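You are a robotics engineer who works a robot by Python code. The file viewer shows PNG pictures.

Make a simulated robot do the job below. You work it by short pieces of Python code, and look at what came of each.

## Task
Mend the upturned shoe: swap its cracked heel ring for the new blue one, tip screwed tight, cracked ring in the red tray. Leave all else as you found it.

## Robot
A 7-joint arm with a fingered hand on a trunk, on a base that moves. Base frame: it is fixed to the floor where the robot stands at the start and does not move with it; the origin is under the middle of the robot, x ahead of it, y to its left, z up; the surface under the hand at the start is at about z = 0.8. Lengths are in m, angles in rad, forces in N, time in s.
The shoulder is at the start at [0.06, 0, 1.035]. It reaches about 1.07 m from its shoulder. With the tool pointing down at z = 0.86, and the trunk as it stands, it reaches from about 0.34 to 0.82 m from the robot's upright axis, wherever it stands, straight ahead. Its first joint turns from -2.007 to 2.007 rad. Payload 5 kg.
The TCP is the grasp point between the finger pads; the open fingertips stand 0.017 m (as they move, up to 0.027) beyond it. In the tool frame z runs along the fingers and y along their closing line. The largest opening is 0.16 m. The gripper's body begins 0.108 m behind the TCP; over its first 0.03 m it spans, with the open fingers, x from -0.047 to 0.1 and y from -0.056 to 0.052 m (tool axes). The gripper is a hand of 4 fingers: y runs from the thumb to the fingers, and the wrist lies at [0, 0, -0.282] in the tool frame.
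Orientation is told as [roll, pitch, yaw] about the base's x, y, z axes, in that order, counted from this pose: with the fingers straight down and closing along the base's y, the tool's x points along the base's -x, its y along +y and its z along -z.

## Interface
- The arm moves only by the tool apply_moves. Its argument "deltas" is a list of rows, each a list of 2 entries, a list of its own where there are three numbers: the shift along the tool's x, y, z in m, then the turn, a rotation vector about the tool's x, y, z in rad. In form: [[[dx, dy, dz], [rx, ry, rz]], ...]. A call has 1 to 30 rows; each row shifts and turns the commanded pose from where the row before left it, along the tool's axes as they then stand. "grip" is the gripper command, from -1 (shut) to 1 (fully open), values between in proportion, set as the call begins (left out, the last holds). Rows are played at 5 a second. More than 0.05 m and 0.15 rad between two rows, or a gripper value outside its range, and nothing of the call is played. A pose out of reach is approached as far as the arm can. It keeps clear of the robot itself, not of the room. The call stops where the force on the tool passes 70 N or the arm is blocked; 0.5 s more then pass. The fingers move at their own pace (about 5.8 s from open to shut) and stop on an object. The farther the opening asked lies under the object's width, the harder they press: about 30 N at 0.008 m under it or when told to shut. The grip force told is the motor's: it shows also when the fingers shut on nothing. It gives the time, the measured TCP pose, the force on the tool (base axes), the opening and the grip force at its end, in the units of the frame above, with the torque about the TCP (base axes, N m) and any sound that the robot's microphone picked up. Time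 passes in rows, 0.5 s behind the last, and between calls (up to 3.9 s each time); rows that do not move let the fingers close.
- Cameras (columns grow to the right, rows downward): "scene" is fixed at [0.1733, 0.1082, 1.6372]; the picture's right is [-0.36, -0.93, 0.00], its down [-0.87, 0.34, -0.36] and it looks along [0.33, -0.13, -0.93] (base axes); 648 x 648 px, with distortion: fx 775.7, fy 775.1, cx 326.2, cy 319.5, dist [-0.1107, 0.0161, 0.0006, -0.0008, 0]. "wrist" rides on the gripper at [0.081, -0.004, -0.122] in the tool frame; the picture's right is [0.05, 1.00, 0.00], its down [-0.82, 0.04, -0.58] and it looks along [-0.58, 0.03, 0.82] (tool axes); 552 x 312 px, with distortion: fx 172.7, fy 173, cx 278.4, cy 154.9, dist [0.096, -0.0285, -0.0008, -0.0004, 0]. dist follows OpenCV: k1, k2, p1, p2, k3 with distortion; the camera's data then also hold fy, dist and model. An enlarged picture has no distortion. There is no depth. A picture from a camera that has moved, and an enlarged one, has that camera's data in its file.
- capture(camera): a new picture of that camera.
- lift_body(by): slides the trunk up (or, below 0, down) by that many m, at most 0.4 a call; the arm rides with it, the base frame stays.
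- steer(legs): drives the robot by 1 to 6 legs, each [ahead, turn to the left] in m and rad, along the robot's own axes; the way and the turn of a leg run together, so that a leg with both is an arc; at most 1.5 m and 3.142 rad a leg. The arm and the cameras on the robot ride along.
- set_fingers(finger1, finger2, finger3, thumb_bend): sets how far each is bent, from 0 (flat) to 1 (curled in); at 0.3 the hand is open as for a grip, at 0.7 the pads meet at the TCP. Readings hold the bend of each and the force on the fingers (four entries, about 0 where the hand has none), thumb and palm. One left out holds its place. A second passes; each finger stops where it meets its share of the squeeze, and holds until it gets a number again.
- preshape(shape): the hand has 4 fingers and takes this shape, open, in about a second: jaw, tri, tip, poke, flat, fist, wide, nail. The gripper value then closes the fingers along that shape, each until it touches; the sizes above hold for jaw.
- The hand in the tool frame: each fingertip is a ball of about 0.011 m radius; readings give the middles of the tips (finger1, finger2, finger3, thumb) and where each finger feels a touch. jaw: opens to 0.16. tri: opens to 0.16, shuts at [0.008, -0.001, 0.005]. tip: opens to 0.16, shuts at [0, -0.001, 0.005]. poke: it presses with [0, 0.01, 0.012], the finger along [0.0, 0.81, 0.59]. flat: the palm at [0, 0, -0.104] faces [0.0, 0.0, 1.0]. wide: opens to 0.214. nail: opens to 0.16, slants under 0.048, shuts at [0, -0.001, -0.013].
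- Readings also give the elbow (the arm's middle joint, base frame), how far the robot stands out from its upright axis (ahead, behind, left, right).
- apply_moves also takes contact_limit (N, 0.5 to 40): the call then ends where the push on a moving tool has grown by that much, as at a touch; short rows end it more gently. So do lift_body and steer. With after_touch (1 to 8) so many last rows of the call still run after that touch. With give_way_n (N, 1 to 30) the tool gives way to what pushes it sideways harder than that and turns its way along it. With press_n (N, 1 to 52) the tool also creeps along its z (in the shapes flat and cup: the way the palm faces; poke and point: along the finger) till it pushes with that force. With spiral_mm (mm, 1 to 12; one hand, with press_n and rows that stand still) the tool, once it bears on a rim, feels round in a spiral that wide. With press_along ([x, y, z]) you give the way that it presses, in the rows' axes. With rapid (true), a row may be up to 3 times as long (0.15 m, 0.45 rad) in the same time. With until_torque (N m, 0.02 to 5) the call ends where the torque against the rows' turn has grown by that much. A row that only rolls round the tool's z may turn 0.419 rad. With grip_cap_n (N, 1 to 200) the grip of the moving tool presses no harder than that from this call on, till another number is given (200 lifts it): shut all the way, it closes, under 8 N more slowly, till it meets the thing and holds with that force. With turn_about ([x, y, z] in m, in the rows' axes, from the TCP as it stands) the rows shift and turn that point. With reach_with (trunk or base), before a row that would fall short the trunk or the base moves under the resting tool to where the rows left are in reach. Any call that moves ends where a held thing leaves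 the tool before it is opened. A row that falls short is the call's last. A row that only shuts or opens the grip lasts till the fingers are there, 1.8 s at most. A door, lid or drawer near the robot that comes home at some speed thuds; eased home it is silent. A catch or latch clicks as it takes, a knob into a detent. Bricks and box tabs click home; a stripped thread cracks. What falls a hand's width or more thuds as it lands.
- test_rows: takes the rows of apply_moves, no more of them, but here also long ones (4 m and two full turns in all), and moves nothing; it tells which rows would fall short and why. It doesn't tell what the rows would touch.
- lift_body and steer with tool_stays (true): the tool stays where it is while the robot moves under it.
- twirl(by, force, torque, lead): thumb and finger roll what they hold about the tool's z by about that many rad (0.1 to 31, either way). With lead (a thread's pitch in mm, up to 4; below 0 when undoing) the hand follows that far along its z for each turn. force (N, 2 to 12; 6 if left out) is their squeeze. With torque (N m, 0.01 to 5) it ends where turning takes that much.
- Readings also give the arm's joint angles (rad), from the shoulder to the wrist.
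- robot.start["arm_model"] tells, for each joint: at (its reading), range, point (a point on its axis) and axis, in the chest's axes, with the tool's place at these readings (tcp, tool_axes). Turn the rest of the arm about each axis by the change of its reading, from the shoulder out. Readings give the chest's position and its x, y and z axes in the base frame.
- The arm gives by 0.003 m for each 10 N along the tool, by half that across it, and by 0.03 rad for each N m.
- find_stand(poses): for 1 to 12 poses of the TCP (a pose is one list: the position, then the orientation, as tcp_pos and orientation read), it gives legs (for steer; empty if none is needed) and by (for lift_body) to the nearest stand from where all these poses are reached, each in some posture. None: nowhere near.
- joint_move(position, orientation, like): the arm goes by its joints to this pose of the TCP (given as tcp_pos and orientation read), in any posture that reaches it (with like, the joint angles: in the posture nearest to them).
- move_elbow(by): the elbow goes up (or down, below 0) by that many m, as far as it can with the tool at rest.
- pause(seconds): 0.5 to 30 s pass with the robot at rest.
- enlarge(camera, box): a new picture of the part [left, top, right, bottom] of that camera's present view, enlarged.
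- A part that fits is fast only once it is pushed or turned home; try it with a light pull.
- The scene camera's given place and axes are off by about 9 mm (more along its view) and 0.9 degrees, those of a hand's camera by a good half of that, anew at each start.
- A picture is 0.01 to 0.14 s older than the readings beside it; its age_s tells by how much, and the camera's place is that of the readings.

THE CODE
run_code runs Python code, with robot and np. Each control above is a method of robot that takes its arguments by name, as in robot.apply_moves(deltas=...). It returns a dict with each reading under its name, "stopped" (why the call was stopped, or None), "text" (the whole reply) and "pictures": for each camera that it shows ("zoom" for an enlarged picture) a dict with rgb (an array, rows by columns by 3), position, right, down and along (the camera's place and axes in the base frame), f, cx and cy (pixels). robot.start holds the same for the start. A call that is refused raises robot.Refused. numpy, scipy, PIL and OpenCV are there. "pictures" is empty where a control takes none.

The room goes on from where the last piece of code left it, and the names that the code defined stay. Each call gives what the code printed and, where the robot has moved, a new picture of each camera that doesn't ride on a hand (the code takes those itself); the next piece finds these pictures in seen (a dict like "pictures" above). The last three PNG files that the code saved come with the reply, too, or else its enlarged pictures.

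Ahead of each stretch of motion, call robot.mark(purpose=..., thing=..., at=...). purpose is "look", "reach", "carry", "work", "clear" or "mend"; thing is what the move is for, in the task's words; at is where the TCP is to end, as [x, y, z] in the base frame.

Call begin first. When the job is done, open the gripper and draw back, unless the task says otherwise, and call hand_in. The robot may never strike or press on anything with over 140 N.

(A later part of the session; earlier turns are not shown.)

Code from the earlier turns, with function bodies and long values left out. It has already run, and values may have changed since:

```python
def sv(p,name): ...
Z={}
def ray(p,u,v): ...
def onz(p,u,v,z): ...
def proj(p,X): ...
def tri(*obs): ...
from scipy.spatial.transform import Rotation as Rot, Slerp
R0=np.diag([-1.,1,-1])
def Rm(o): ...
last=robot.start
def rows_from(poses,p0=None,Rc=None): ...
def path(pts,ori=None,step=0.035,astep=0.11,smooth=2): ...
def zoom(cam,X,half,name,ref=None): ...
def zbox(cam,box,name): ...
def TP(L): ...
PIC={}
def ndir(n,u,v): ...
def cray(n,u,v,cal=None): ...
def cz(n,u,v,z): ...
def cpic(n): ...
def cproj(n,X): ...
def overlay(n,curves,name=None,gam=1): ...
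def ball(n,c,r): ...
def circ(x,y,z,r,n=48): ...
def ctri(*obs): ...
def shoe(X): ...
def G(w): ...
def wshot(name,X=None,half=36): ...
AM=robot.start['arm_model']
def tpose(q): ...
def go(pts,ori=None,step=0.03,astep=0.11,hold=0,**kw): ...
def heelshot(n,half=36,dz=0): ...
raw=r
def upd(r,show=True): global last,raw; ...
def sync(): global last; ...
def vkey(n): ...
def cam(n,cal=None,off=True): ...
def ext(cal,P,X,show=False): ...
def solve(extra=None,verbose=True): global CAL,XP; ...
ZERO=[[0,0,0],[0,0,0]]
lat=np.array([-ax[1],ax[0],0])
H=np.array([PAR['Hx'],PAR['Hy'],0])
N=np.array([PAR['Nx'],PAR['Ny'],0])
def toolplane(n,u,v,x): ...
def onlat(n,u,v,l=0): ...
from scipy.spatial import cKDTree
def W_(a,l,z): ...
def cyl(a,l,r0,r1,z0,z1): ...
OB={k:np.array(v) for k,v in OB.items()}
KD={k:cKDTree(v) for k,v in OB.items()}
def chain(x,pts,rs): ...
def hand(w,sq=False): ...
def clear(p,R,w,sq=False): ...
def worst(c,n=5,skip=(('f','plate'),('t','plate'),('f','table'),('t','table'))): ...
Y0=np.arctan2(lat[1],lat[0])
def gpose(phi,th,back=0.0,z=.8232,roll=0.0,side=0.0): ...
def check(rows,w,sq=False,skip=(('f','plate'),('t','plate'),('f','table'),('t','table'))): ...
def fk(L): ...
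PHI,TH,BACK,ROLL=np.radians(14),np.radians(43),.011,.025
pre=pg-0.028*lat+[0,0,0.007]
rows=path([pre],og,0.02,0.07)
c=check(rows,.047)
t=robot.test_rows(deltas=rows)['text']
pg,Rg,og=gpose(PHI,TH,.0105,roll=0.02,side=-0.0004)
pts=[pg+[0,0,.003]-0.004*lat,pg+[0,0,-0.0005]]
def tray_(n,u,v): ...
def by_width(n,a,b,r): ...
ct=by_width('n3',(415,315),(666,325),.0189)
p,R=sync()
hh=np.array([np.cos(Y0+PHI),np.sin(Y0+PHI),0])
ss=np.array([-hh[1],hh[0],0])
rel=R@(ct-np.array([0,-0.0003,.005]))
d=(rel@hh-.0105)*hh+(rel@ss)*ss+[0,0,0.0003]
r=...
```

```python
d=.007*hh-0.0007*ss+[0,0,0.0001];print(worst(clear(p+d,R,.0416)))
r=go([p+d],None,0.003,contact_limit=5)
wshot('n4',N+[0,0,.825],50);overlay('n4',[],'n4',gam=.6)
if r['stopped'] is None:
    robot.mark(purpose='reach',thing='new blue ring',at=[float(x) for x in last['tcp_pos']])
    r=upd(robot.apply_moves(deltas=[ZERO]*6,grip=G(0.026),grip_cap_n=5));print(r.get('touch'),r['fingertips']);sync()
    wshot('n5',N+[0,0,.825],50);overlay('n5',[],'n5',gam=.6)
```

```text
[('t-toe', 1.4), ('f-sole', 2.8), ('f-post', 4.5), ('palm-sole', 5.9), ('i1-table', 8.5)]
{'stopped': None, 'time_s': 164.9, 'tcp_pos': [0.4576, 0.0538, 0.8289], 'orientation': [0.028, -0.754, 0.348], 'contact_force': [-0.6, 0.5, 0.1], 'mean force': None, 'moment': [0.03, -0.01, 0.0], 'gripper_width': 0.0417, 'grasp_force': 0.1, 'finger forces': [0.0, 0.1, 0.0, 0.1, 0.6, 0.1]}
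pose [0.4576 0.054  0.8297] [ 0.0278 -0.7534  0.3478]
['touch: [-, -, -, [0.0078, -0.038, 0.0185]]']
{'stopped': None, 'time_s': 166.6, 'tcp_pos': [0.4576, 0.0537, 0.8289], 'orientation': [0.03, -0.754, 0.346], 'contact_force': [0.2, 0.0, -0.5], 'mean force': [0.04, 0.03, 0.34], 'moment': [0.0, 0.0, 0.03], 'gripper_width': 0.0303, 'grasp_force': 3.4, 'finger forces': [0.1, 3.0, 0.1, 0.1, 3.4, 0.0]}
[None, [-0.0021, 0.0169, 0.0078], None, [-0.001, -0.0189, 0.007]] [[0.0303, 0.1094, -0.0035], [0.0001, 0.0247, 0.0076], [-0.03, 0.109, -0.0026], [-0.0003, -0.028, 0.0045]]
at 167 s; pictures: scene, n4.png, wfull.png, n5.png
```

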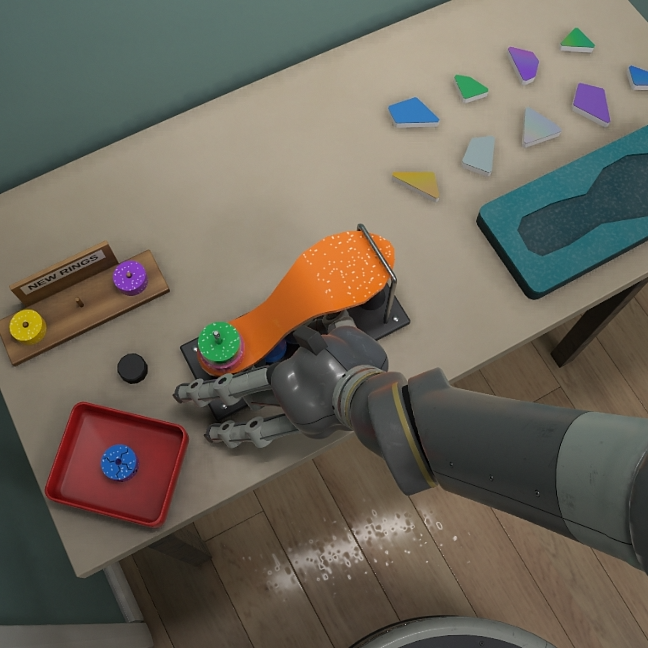

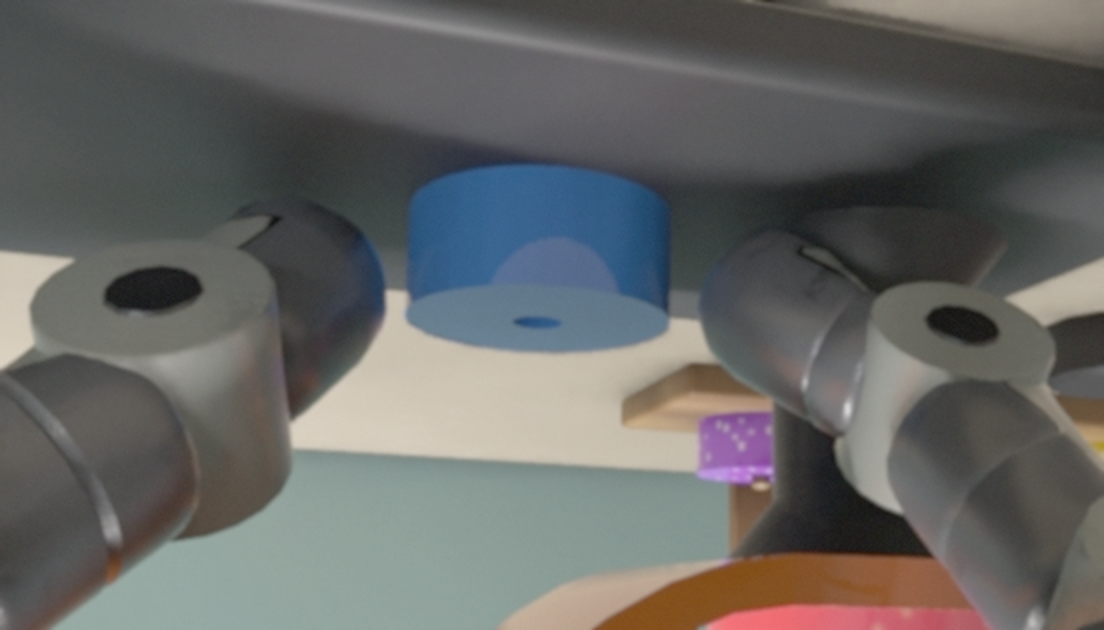

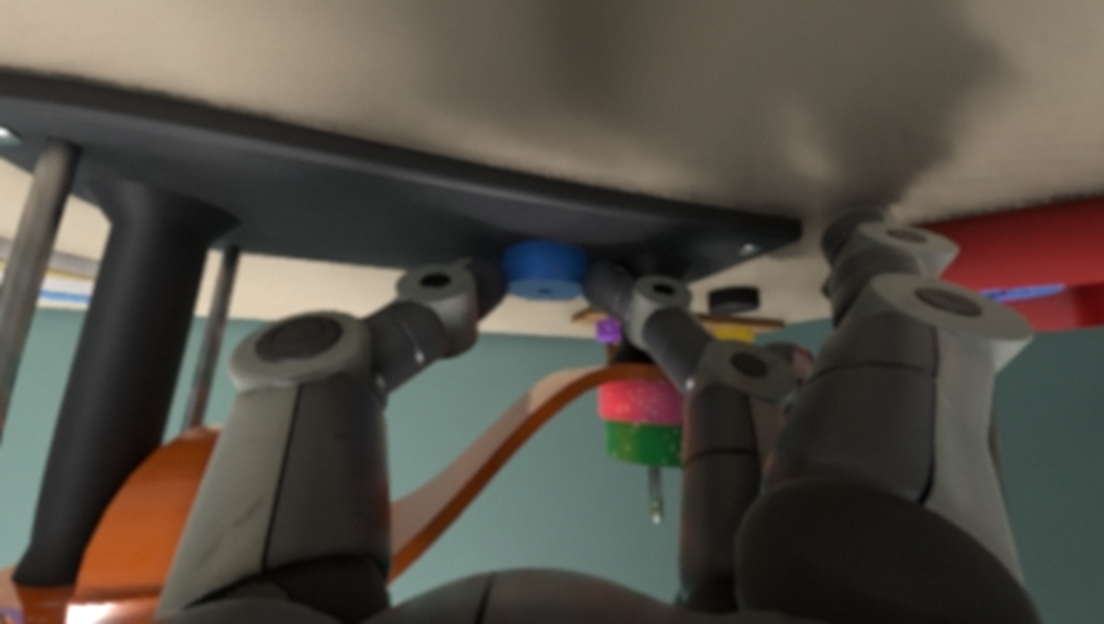

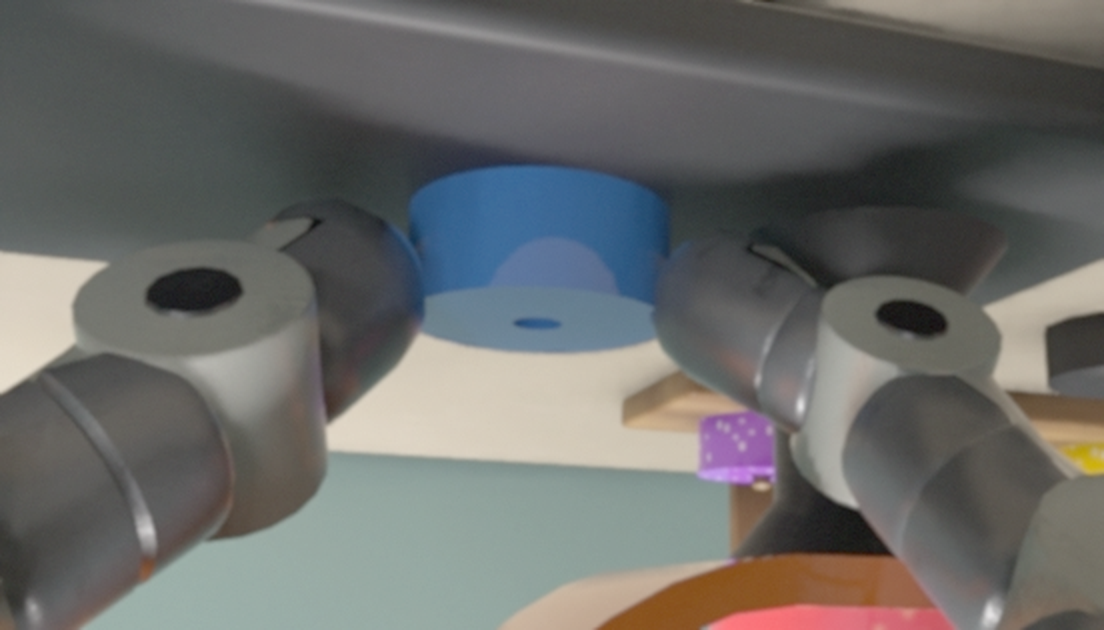

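```python
p,R=sync();RG=R.copy();PG=p.copy();OG=last['orientation'].copy()
robot.mark(purpose='carry',thing='new blue ring',at=[float(x) for x in p-0.042*lat+[0,0,.004]])
r=go([p-0.008*lat+[0,0,.002],p-0.042*lat+[0,0,.004]],None,0.005,contact_limit=6,grip=G(0.021),grip_cap_n=7)
print(r['fingertips'])
def hshot(n,box=(212,103,336,173),gam=.65):
    zbox('wrist',box,n);PIC[n]=(Z[n],'w',2);overlay(n,[],n,gam=gam)
p,R=sync();wshot('n6',N+[0,0,.825]+p-PG,50);overlay('n6',[],'n6',gam=.6)
```

```text
{'stopped': None, 'time_s': 169.2, 'tcp_pos': [0.4152, 0.0499, 0.8328], 'orientation': [0.03, -0.754, 0.346], 'contact_force': [0.0, -0.5, 0.2], 'mean force': None, 'moment': [-0.02, -0.01, -0.01], 'gripper_width': 0.0304, 'grasp_force': 3.7, 'finger forces': [0.0, 2.9, 0.0, 0.0, 3.0, 0.0]}
pose [0.4147 0.0493 0.8335] [ 0.0301 -0.7532  0.3456]
['touch: [-, [-0.0022, 0.0169, 0.0083], -, [-0.0023, -0.0177, 0.0066]]']
[[0.0297, 0.1091, -0.0044], [0.0001, 0.0247, 0.0076], [-0.03, 0.109, -0.0026], [-0.0003, -0.028, 0.0045]]
at 169 s; pictures: scene, wfull.png, n6.png
```

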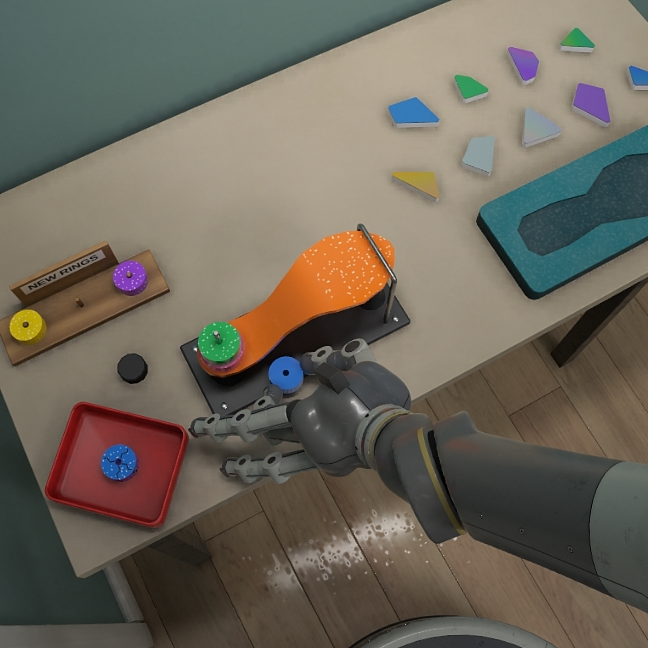

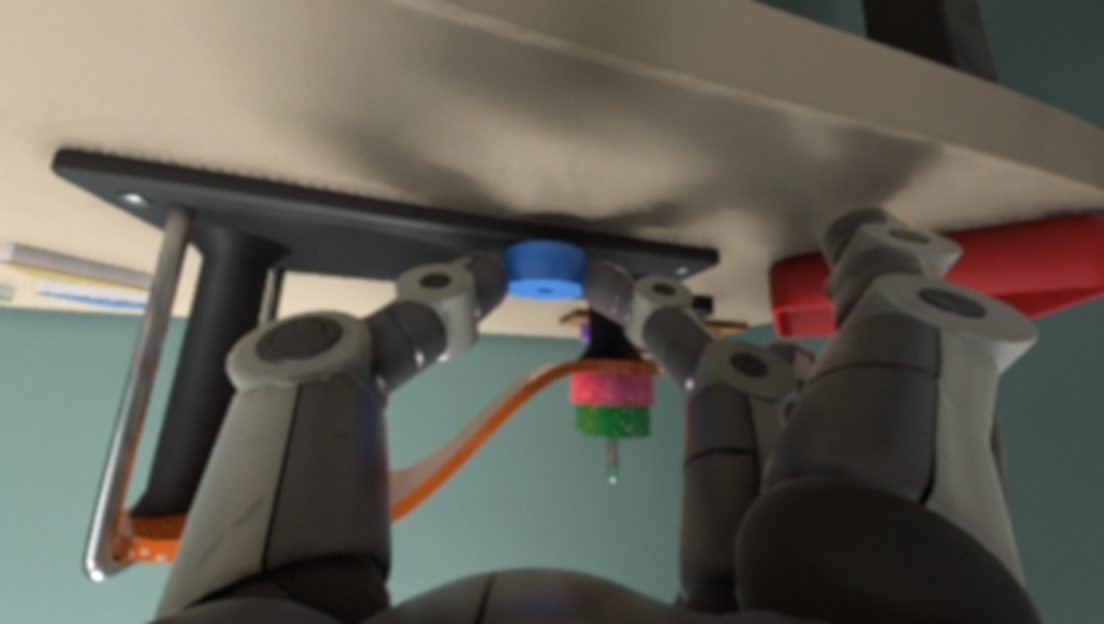

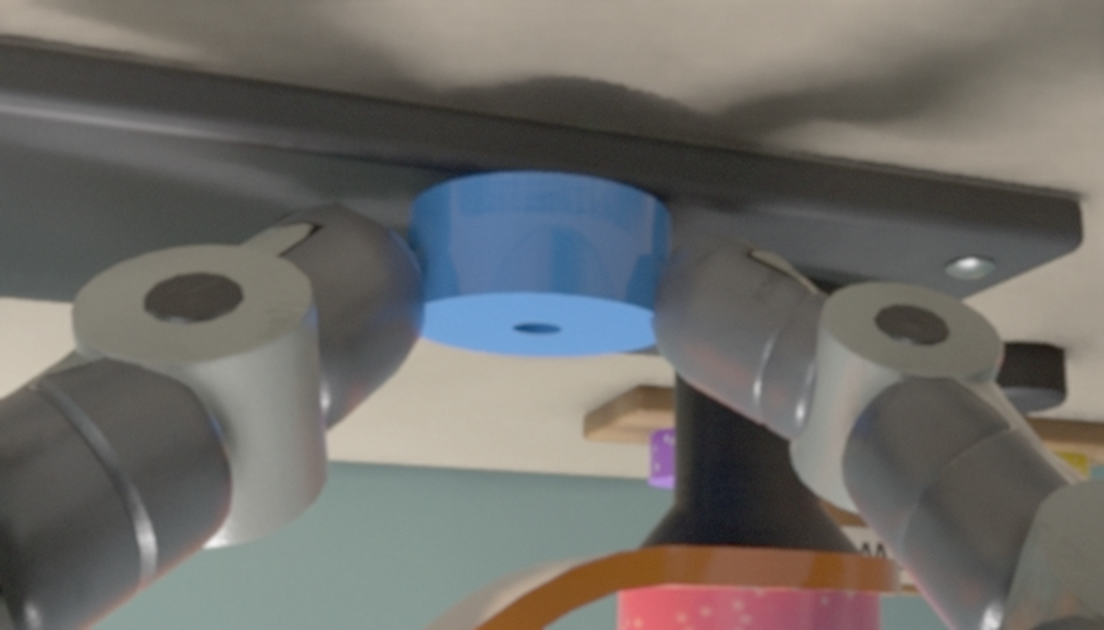

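```python
def sshot(n,X,half=54,save=True):
    u,v=cproj('S1',X);r=robot.enlarge(camera='scene',box=[int(u-half),int(v-half),int(u-half)+2*half,int(v-half)+2*half]);PIC[n]=(r['pictures']['zoom'],'s',1)
    if save: sv(PIC[n][0],n+'.png')
p,R=sync();sshot('s1',N+[0,0,.826]+p-PG,save=False)
off=N+[0.001,-0.0005,0]-PG;off[2]=0
top=H-off+[0,0,PG[2]+0.119]
pts=[p-0.02*lat+[0,0,.025],p-0.02*lat+[0,0.02,0.10],np.r_[(top-0.035*lat)[:2]+[0,-0.012],top[2]+.006],top]
rows=path(pts,None,0.012);c=check(rows,.03,True);t=robot.test_rows(deltas=rows)['text'];print(len(rows),c,t)
q=p.copy();m=9
for d,a in rows:
    q=q+R@np.array(d);X=np.array(circ(*(q+off)[:2],q[2]-PG[2]+.810,.019)+circ(*(q+off)[:2],q[2]-PG[2]+.826,.019))
    m=min(m,min(KD[k].query(X)[0].min() for k in('sole','heel','stud')))
print('ring clearance',m)
if t.startswith('every') and c[0][1]>4 and m>.004:
    robot.mark(purpose='carry',thing='new blue ring',at=[float(x) for x in top-[0,0,.032]])
    r=go(pts,None,0.012)
    wshot('n7',H+[0,0,.925],36);overlay('n7',[],'n7',gam=.7);sshot('s2',H+[0,0,.92])
```

```text
19 [('i1-table', 6.0), ('f-stud', 21.0), ('t-stud', 21.9), ('t-sole', 25.6), ('i3-tray', 29.2), ('f-sole', 30.8)] every row is in reach
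fingertips at the last pose, as now bent (base frame): [[0.389, 0.199, 0.933], [0.446, 0.131, 0.944], [0.43, 0.214, 0.974], [0.464, 0.08, 0.946]]
ring clearance 0.008823280216021762
{'stopped': None, 'time_s': 173.5, 'tcp_pos': [0.4507, 0.105, 0.9492], 'orientation': [0.03, -0.751, 0.346], 'contact_force': [0.4, 0.2, 0.2], 'mean force': None, 'moment': [-0.02, -0.05, -0.04], 'gripper_width': 0.0304, 'grasp_force': 2.7, 'finger forces': [0.0, 2.8, 0.1, 0.0, 2.9, 0.1]}
pose [0.4502 0.1048 0.9492] [ 0.0296 -0.7524  0.3457]
['touch: [-, [-0.0012, 0.0173, 0.0087], -, [-0.0022, -0.0186, 0.0066]]']
at 173 s; pictures: scene, wfull.png, n7.png, s2.png
```

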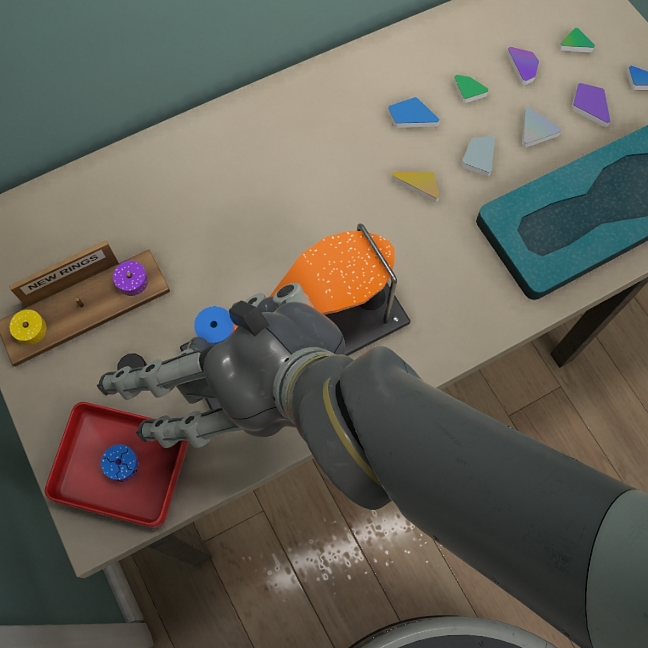

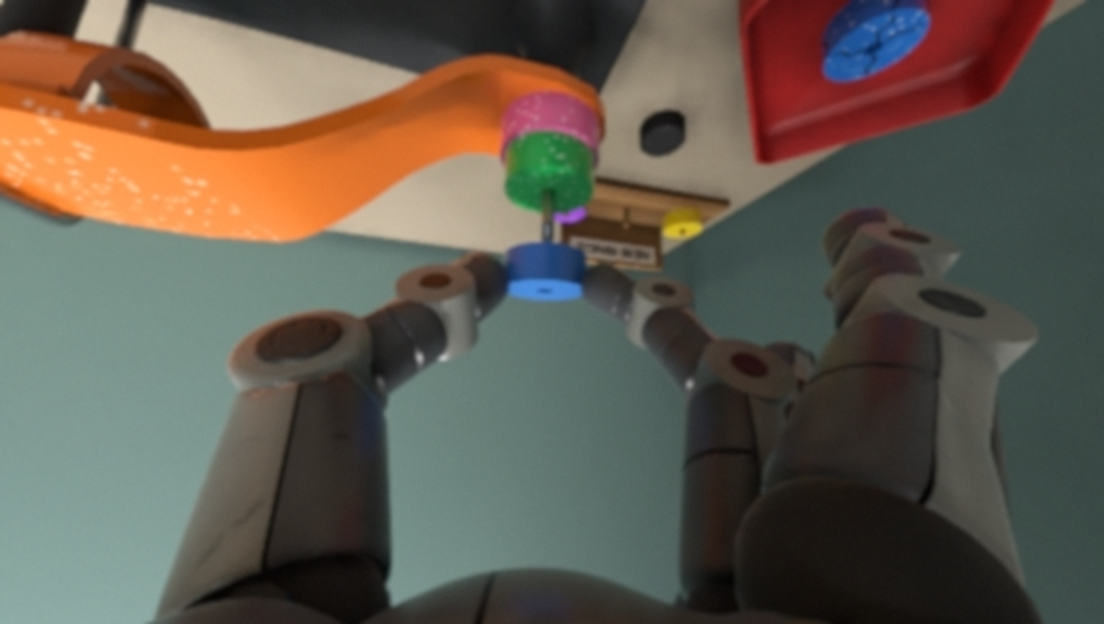

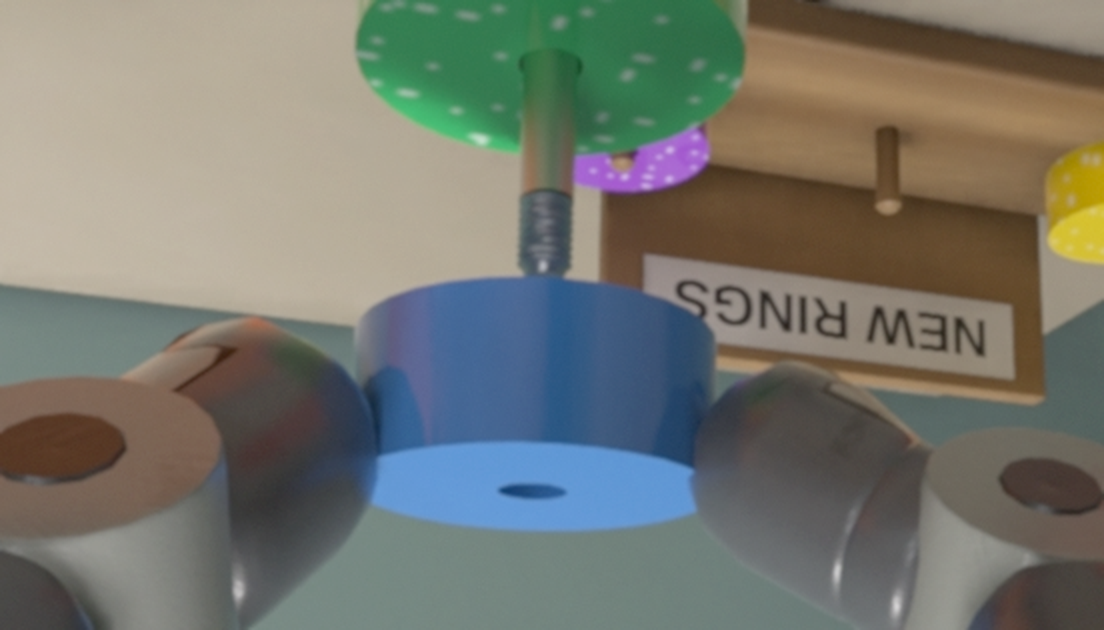

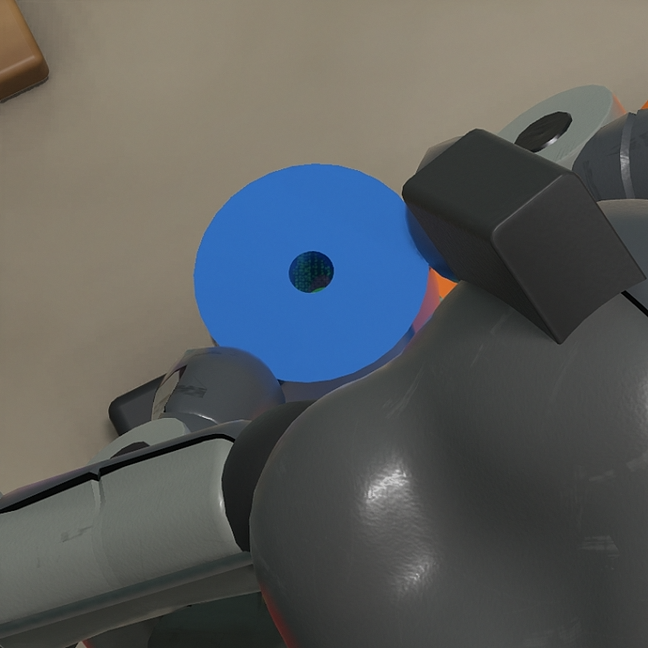

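```python
def onaxis(n,u,v,c):
    o,d=cray(n,u,v);t=((c-o)[:2]@d[:2])/(d[:2]@d[:2]);return o+d*t
print('stud top (scene)',cz('h7',301,220,.9235),onaxis('h7',301,220,H),'old ring hole',cz('h7',307.5,239,.9128))
g=onaxis('n7',550,65,H);print('green hole (wrist)',g,'thread start',onaxis('n7',546,197,H),'taper',onaxis('n7',544,268,H))
t=onaxis('n7',532,491,H);print('ring top (wrist)',t)
zt=t[2]-g[2]+.8971;c=cz('s2',311.5,271.5,zt);print('ring top (scene)',c,'err',(c-H)[:2],(c-H)@hh,(c-H)@ss,'wrist side',(t-g)@ss)
print('widths',by_width('n7',(356,45),(746,55),.0214),by_width('n7',(355,335),(717,347),.0189))
p,R=sync();a=R@by_width('n7',(356,45),(746,55),.0214);b=R@by_width('n7',(355,335),(717,347),.0189);print((b-a)@hh,(b-a)@ss,(b-a)[2])
print('stud top n1',onaxis('n1',641,600,H),onaxis('n1',640,503,H))
print('tilt', cz('n7',535,441,t[2])@hh-t@hh, cz('n7',530,531,t[2])@hh-t@hh)
```

```text
stud top (scene) [0.462  0.1104 0.9235] [0.4624 0.1104 0.9223] old ring hole [0.4626 0.1105 0.9128]
green hole (wrist) [0.4629 0.1093 0.8962] thread start [0.4629 0.1093 0.9118] taper [0.4629 0.1093 0.92  ]
ring top (wrist) [0.4631 0.1087 0.9446]
ring top (scene) [0.4623 0.1096 0.9456] err [-0.0002 -0.001 ] -0.0005114567436074808 -0.0008839800192671759 wrist side -0.0006276304245035641
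widths [ 0.0267 -0.0014  0.0496] [ 0.0042 -0.0014  0.0235]
-0.0013504685241243492 -0.0006841658385608265 0.03442072843729528
stud top n1 [0.463  0.1093 0.921 ] [0.4629 0.1095 0.8954]
tilt -0.018272587833888132 0.01836270030655146
at 173 s; pictures: none, as the robot has not moved
```

```python
p,R=sync();d=0.0007*hh+0.0007*ss
r=go([p+d+[0,0,-.004],p+d+[0,0,-.012]],None,0.002,contact_limit=2)
wshot('n8',H+[0,0,.915],36);overlay('n8',[],'n8',gam=.7);sshot('s3',H+[0,0,.92])
```

```text
{'stopped': None, 'time_s': 175.5, 'tcp_pos': [0.4518, 0.1057, 0.9374], 'orientation': [0.03, -0.751, 0.346], 'contact_force': [1.1, 0.4, -1.3], 'mean force': None, 'moment': [0.03, -0.01, 0.02], 'gripper_width': 0.0304, 'grasp_force': 3.4, 'finger forces': [0.1, 3.1, 0.1, 0.1, 3.1, 0.1]}
pose [0.4515 0.1051 0.9367] [ 0.0288 -0.7523  0.3455]
['touch: [-, [-0.0015, 0.0169, 0.0078], -, [-0.002, -0.0171, 0.0063]]']
at 176 s; pictures: scene, wfull.png, n8.png, s3.png
```

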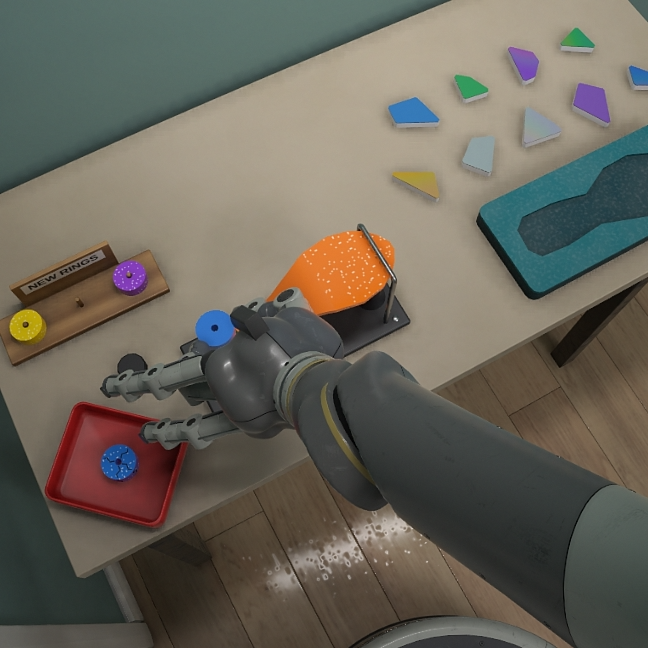

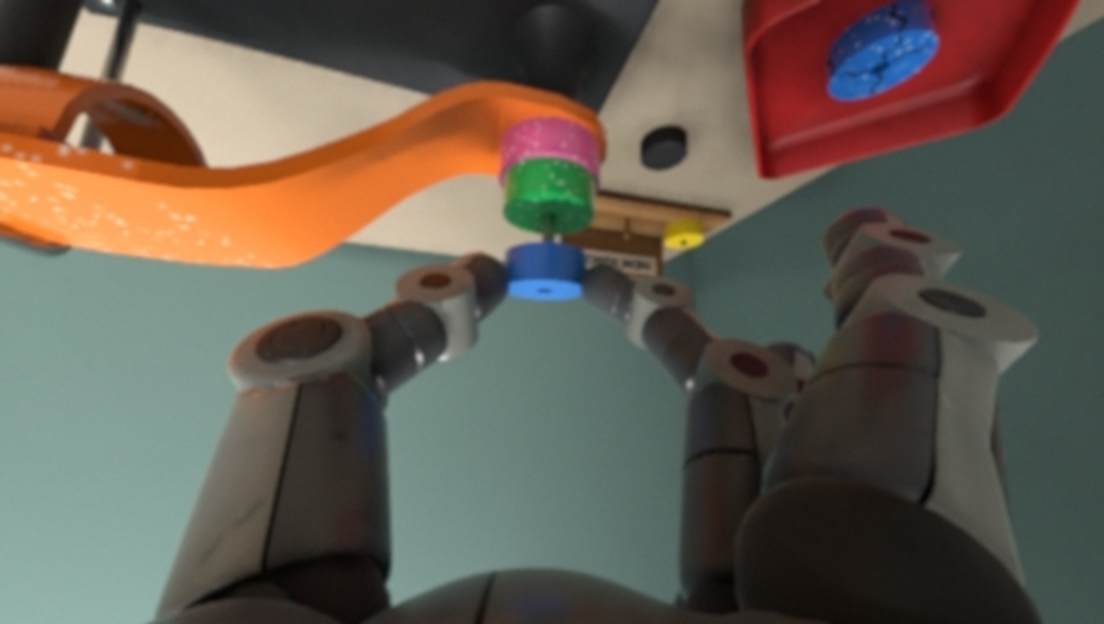

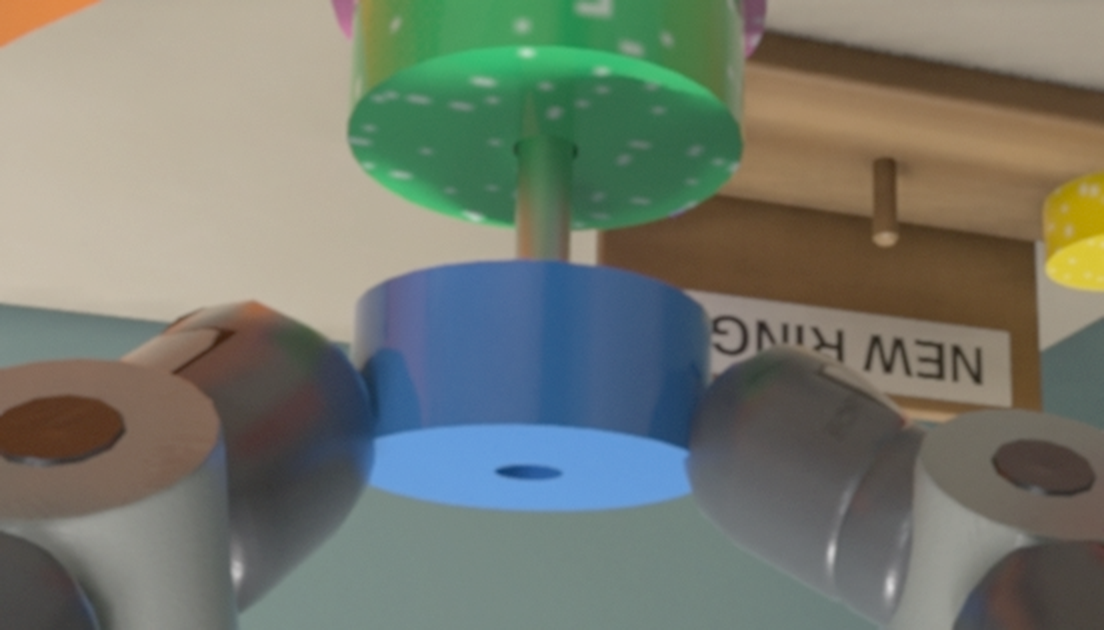

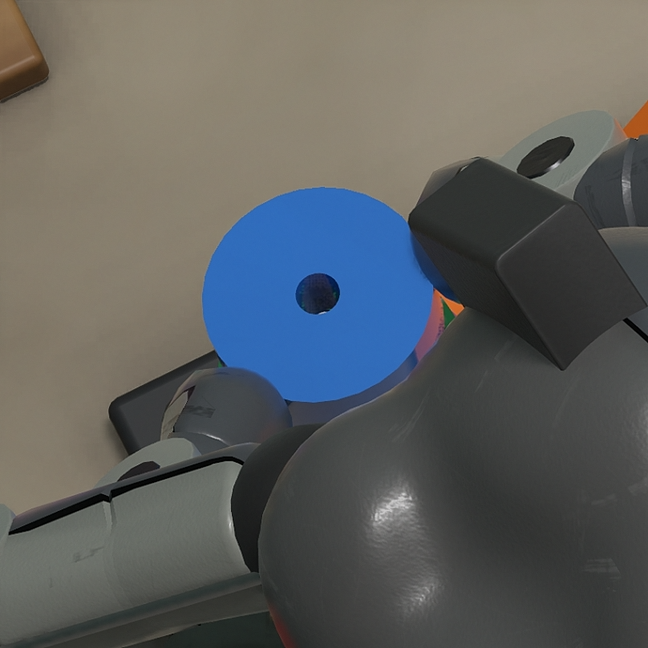

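```python
p,R=sync();e=p+0.0004*ss+[0,0,-.0203];print(worst(clear(e,R,.048)),worst(clear(e,R,.03,True)))
r=go([e],None,0.003,contact_limit=2.5)
wshot('n9',H+[0,0,.905],36);overlay('n9',[],'n9',gam=.7);sshot('s4',H+[0,0,.92])
```

```text
[('f-heel', 9.4), ('t-heel', 10.3), ('t-sole', 20.0), ('f-stud', 20.1), ('t-stud', 23.0)] [('t-heel', 5.0), ('f-heel', 5.3), ('f-stud', 11.5), ('t-stud', 14.3), ('t-sole', 24.7)]
{'stopped': None, 'time_s': 177.7, 'tcp_pos': [0.4511, 0.108, 0.9161], 'orientation': [0.03, -0.753, 0.345], 'contact_force': [-1.1, -0.6, 0.5], 'mean force': None, 'moment': [0.02, -0.04, -0.01], 'gripper_width': 0.0304, 'grasp_force': 2.9, 'finger forces': [0.0, 2.8, 0.1, 0.1, 3.4, 0.0]}
pose [0.4508 0.1071 0.9172] [ 0.0287 -0.7526  0.3471]
['touch: [-, [-0.0018, 0.0164, 0.0076], -, [-0.0018, -0.0182, 0.0058]]']
at 178 s; pictures: scene, wfull.png, n9.png, s4.png
```

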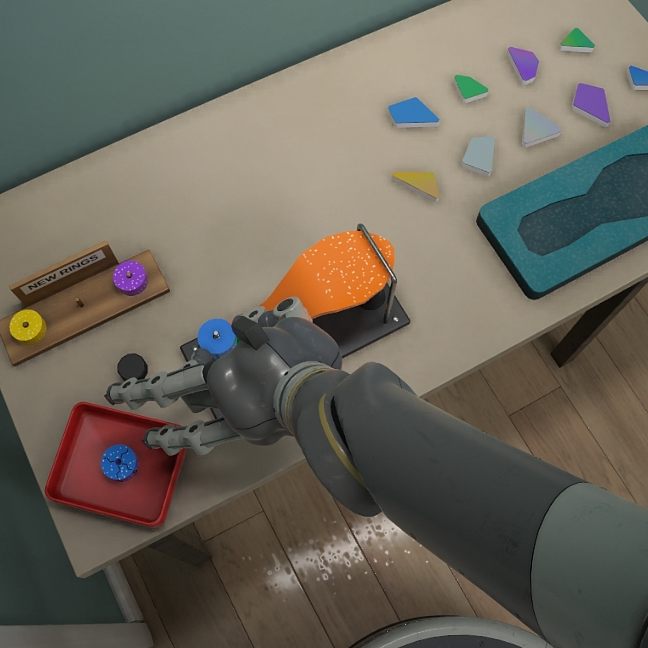

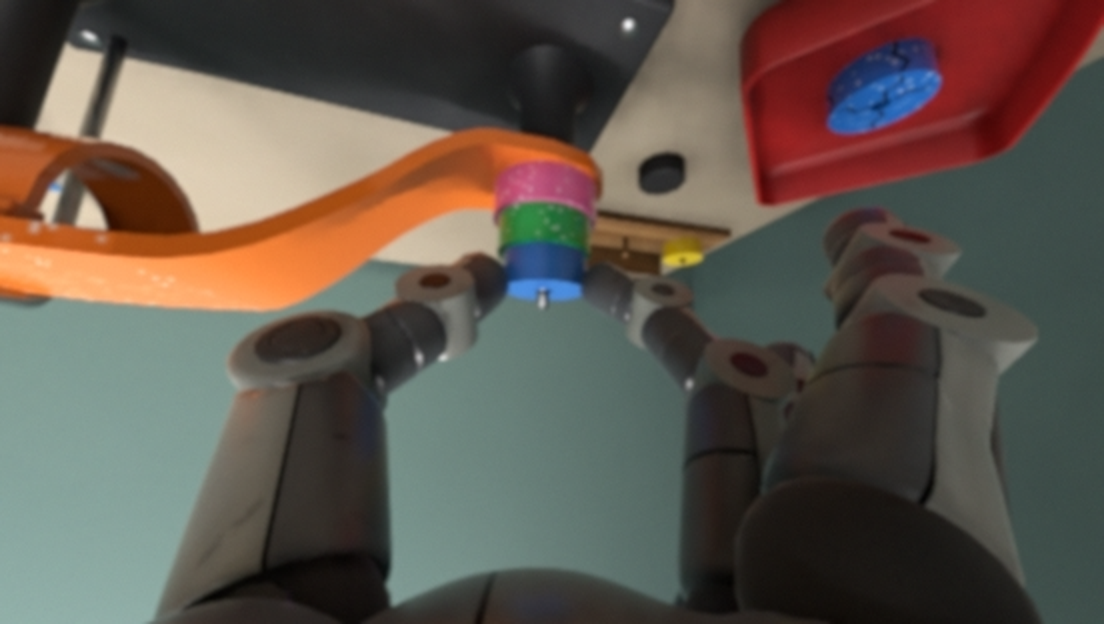

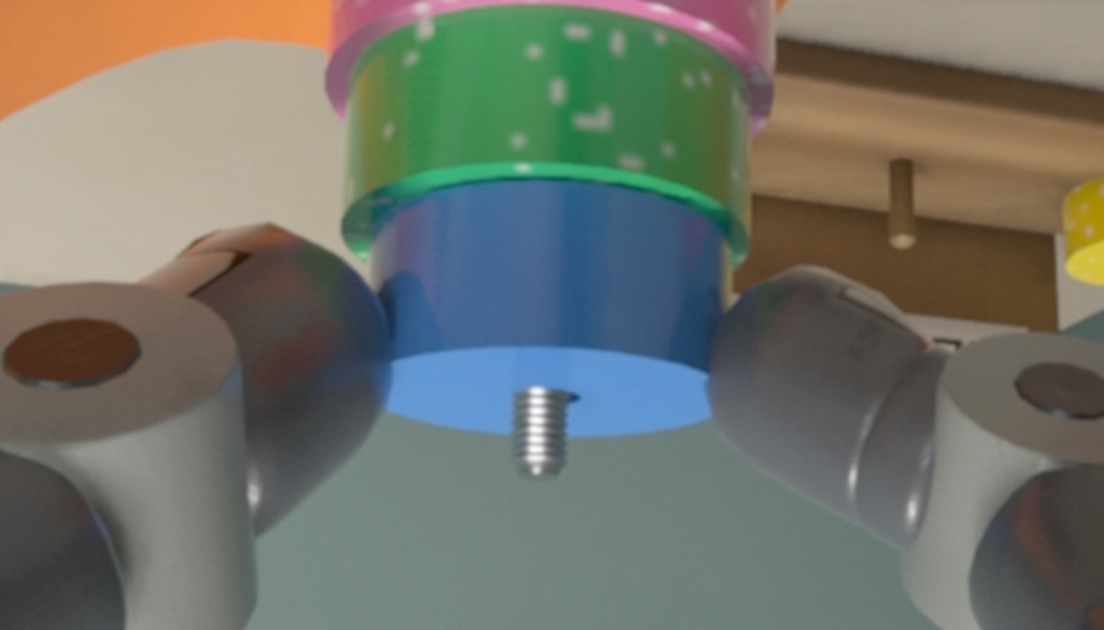

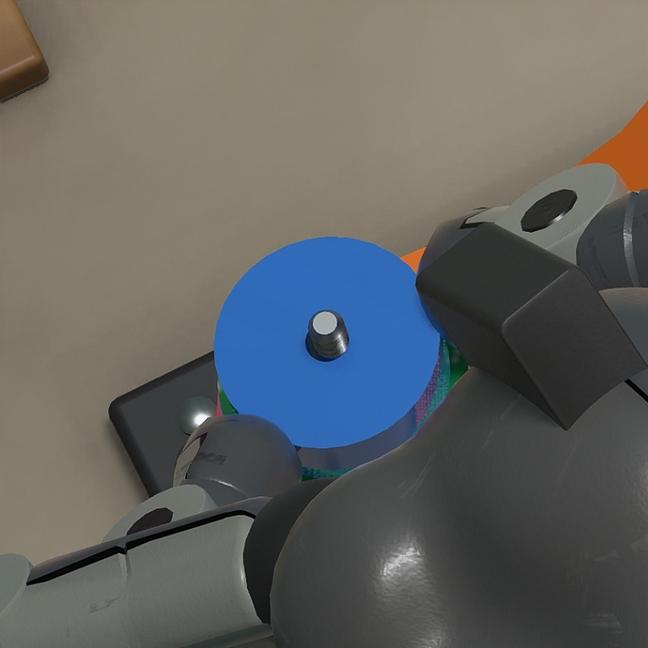

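```python
OB['heel']=np.r_[OB['heel'],cyl(0,0,.019,.019,.897,.913),cyl(0,0,.019,.003,.913,.913)];KD['heel']=cKDTree(OB['heel'])
vs=[cz('p3',*q,.813) for q in [(396,257),(417,330),(476,386),(556,410),(640,398),(703,352),(735,282),(722,200),(578,104),(492,118)]]
def fitc(vs):
    A=np.c_[2*np.array(vs)[:,:2],np.ones(len(vs))];s=np.linalg.lstsq(A,(np.array(vs)[:,:2]**2).sum(1),rcond=None)[0];return s[:2],np.sqrt(s[2]+s[0]**2+s[1]**2)
c,rr=fitc(vs);print(c,rr,[round(np.degrees(np.arctan2(v[1]-c[1],v[0]-c[0]))%30,1) for v in vs])
overlay('k1',[circ(c[0],c[1],.813,rr,36)],'k1',gam=.5)
```

```text
[0.5006 0.2129] 0.016421108038224202 [np.float64(29.4), np.float64(28.2), np.float64(28.3), np.float64(28.6), np.float64(29.3), np.float64(28.4), np.float64(27.8), np.float64(28.9), np.float64(28.6), np.float64(26.5)]
at 178 s; pictures: k1.png
```

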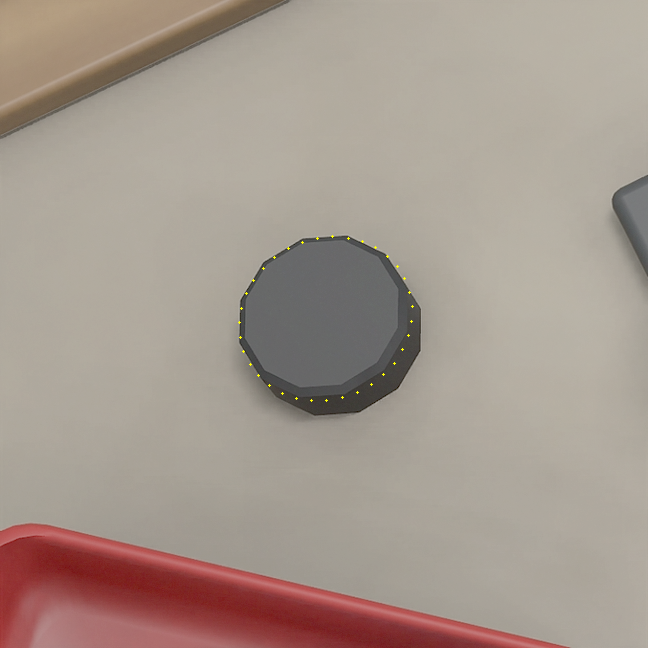

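```python
robot.mark(purpose='clear',thing='new blue ring',at=[0.443,0.106,0.95])
upd(robot.apply_moves(deltas=[ZERO]*2,grip=G(0.046)))
p,R=sync();pts=[p-0.008*hh+[0,0,.036],[0.47,0.17,0.958],[0.503,0.215,0.91],[0.501,0.2135,0.84]];ori=[0,0,-0.03]
rows=path(pts,ori,0.02);c=check(rows,.046);t=robot.test_rows(deltas=rows)['text'];print(len(rows),c,t,worst(clear(np.array([.501,.2135,.82]),Rm(ori),.046)))
if t.startswith('every') and c[0][1]>4:
    robot.mark(purpose='reach',thing='heel tip',at=[0.501,0.2135,0.82])
    go(pts,ori,0.02)
    wshot('k2',[0.5006,0.2129,.815],40);overlay('k2',[circ(0.5006,0.2129,.813,.0164,36)],'k2',gam=.55);sshot('s5',H+[0,0,.91])
```

```text
{'stopped': None, 'time_s': 179.4, 'tcp_pos': [0.4511, 0.108, 0.9162], 'orientation': [0.03, -0.753, 0.345], 'contact_force': [-0.4, 0.4, 0.7], 'mean force': [-0.02, -0.05, 0.22], 'moment': [0.01, -0.03, 0.0], 'gripper_width': 0.0458, 'grasp_force': 0.1, 'finger forces': [0.0, 0.1, 0.0, 0.0, 0.1, 0.1]}
15 [('t-heel', 7.5), ('f-heel', 8.0), ('t-stud', 15.1), ('f-stud', 21.1), ('t-sole', 21.1), ('f-tray', 25.7)] every row is in reach
fingertips at the last pose, as now bent (base frame): [[0.475, 0.338, 0.853], [0.503, 0.246, 0.833], [0.535, 0.336, 0.853], [0.501, 0.178, 0.835]] [('t-sole', 11.8), ('t-heel', 12.5), ('f-tray', 17.2), ('i1-table', 20.0), ('i3-table', 20.0)]
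{'stopped': None, 'time_s': 183.1, 'tcp_pos': [0.5015, 0.2132, 0.8392], 'orientation': [-0.005, -0.001, -0.028], 'contact_force': [0.0, -0.4, -1.2], 'mean force': None, 'moment': [0.03, -0.02, 0.01], 'gripper_width': 0.0457, 'grasp_force': 0.0, 'finger forces': [0.0, 0.0, 0.0, 0.0, 0.0, 0.0]}
pose [0.5009 0.2132 0.8392] [-0.0055 -0.     -0.0282]
at 183 s; pictures: scene, wfull.png, k2.png, s5.png
```

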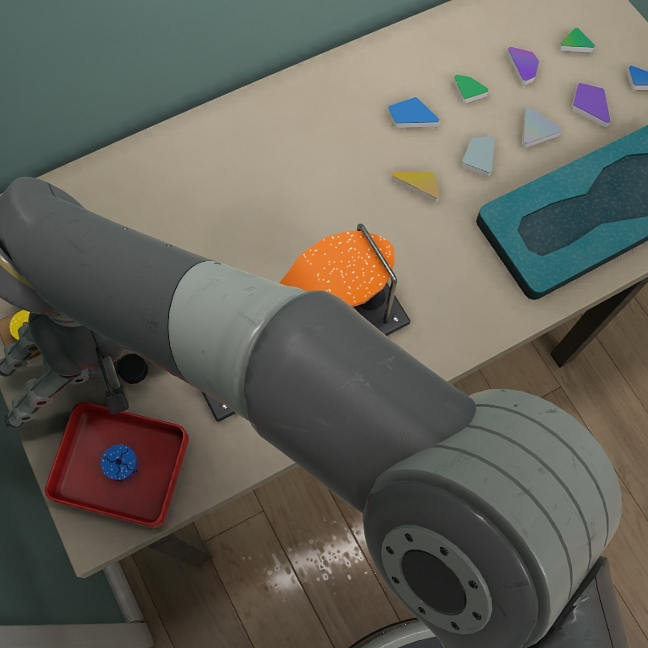

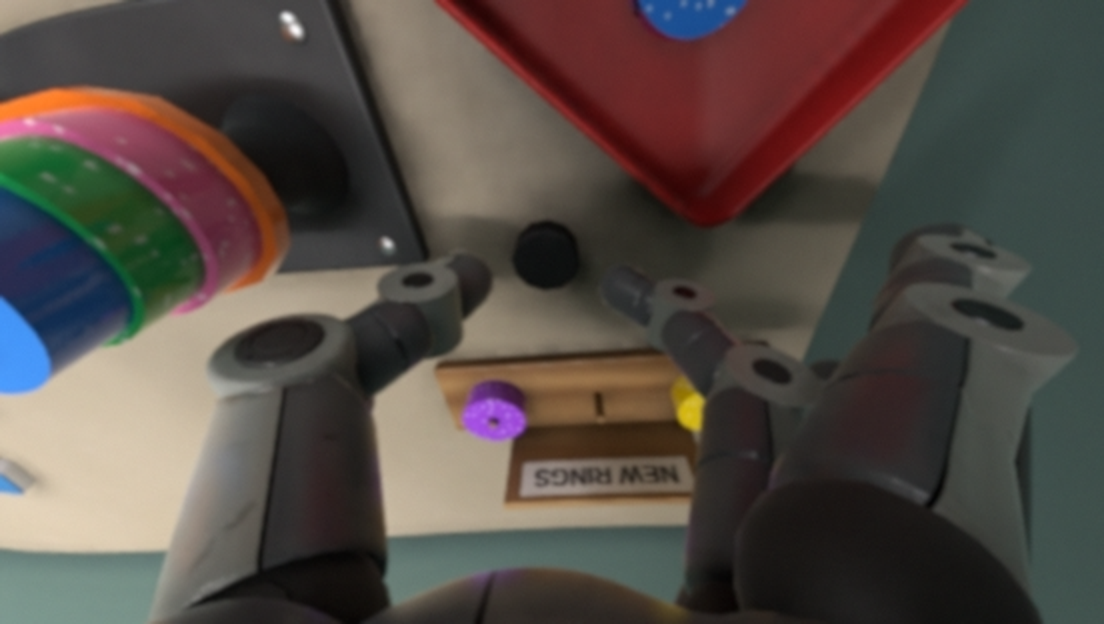

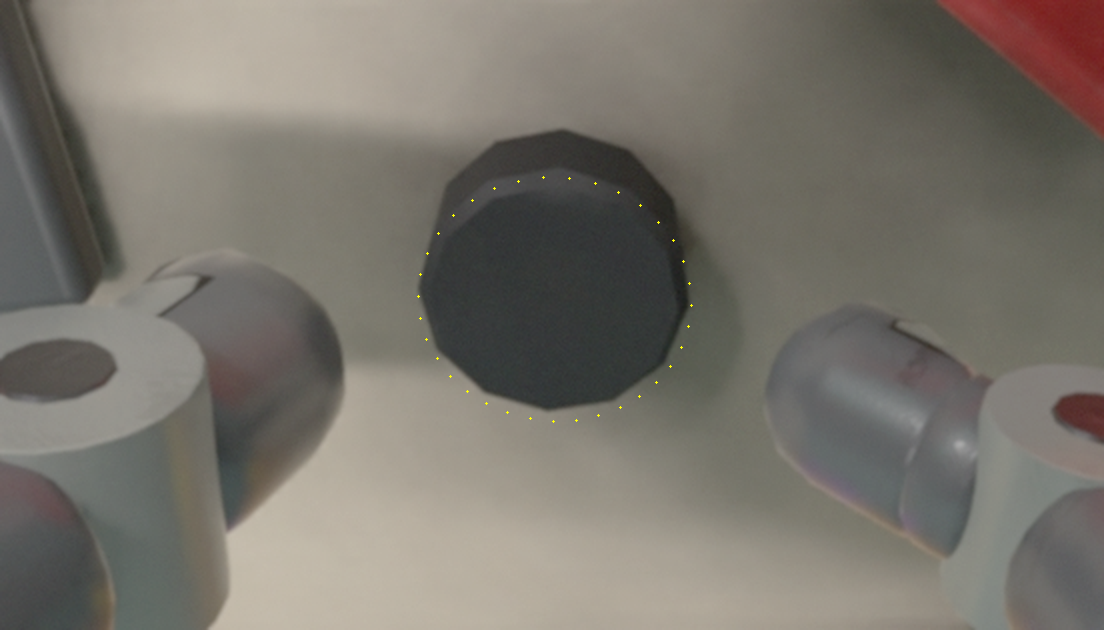

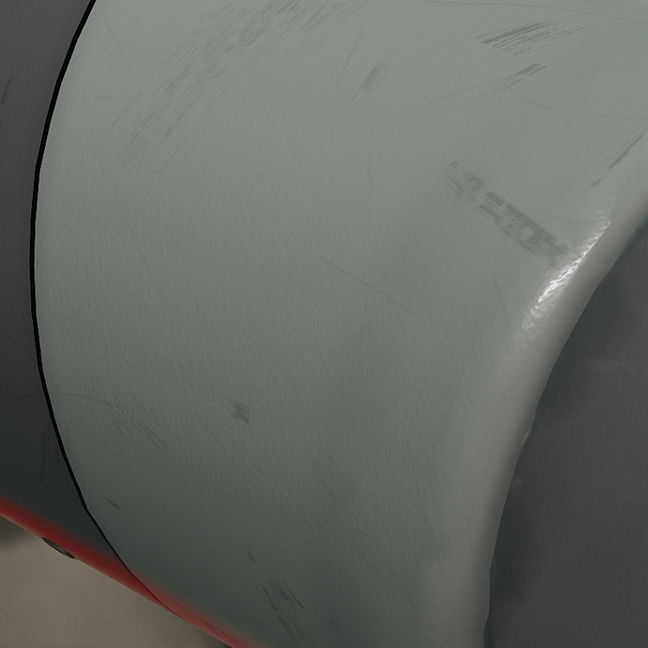

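```python
r=go([[0.4999,0.2133,0.815]],[0,0,-0.028],0.004,contact_limit=3,grip=G(0.041))
r=upd(robot.apply_moves(deltas=[ZERO]*5,grip=G(0.022),grip_cap_n=8));print(r.get('touch'),r['fingertips']);p,R=sync()
BX=(212,103,336,173);hshot('k3',BX,.55)
robot.mark(purpose='carry',thing='heel tip',at=[0.4624,0.1106,0.935])
if min(r['finger forces'][1],r['finger forces'][4])>1.5:
    r=go([p+[0.001,0.001,0.015]],None,0.005);hshot('k4',BX,.55)
```

```text
{'stopped': "stopped in row 8: the force on the tool changed by as much as was asked; the commanded pose now lies on the row's line, as far along as the tool got", 'time_s': 185.3, 'tcp_pos': [0.5015, 0.2141, 0.8176], 'orientation': [0.004, -0.006, -0.025], 'contact_force': [0.1, -0.8, 0.9], 'mean force': None, 'moment': [0.02, -0.02, -0.01], 'gripper_width': 0.0403, 'grasp_force': 0.0, 'finger forces': [0.0, 0.9, 0.0, 0.1, 0.0, 0.0]}
pose [0.5018 0.2145 0.819 ] [ 0.004  -0.0048 -0.0274]
['touch: [-, [0.0044, 0.0295, 0.0195], -, -]']
{'stopped': None, 'time_s': 187.4, 'tcp_pos': [0.5015, 0.214, 0.8175], 'orientation': [0.002, -0.006, -0.025], 'contact_force': [0.2, -0.2, -0.5], 'mean force': [-0.16, -0.08, 0.8], 'moment': [0.05, -0.01, 0.0], 'gripper_width': 0.0289, 'grasp_force': 7.8, 'finger forces': [0.1, 6.3, 0.0, 0.0, 6.6, 0.1]}
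[None, [-0.0003, 0.0166, 0.0069], None, [0.0014, -0.0174, 0.0059]] [[0.0299, 0.1021, 0.0019], [0.0004, 0.0245, 0.0064], [-0.0301, 0.1054, -0.0018], [0.0003, -0.027, 0.0045]]
{'stopped': None, 'time_s': 188.5, 'tcp_pos': [0.501, 0.2144, 0.8337], 'orientation': [0.004, -0.006, -0.025], 'contact_force': [0.2, 0.2, 0.0], 'mean force': None, 'moment': [0.04, 0.0, 0.02], 'gripper_width': 0.0289, 'grasp_force': 7.3, 'finger forces': [0.0, 6.4, 0.0, 0.1, 6.3, 0.0]}
pose [0.5017 0.2143 0.834 ] [ 0.0034 -0.0056 -0.0264]
['touch: [-, [0.0001, 0.0163, 0.0065], -, [0.0003, -0.0174, 0.0062]]']
at 189 s; pictures: scene, k3.png, k4.png
```

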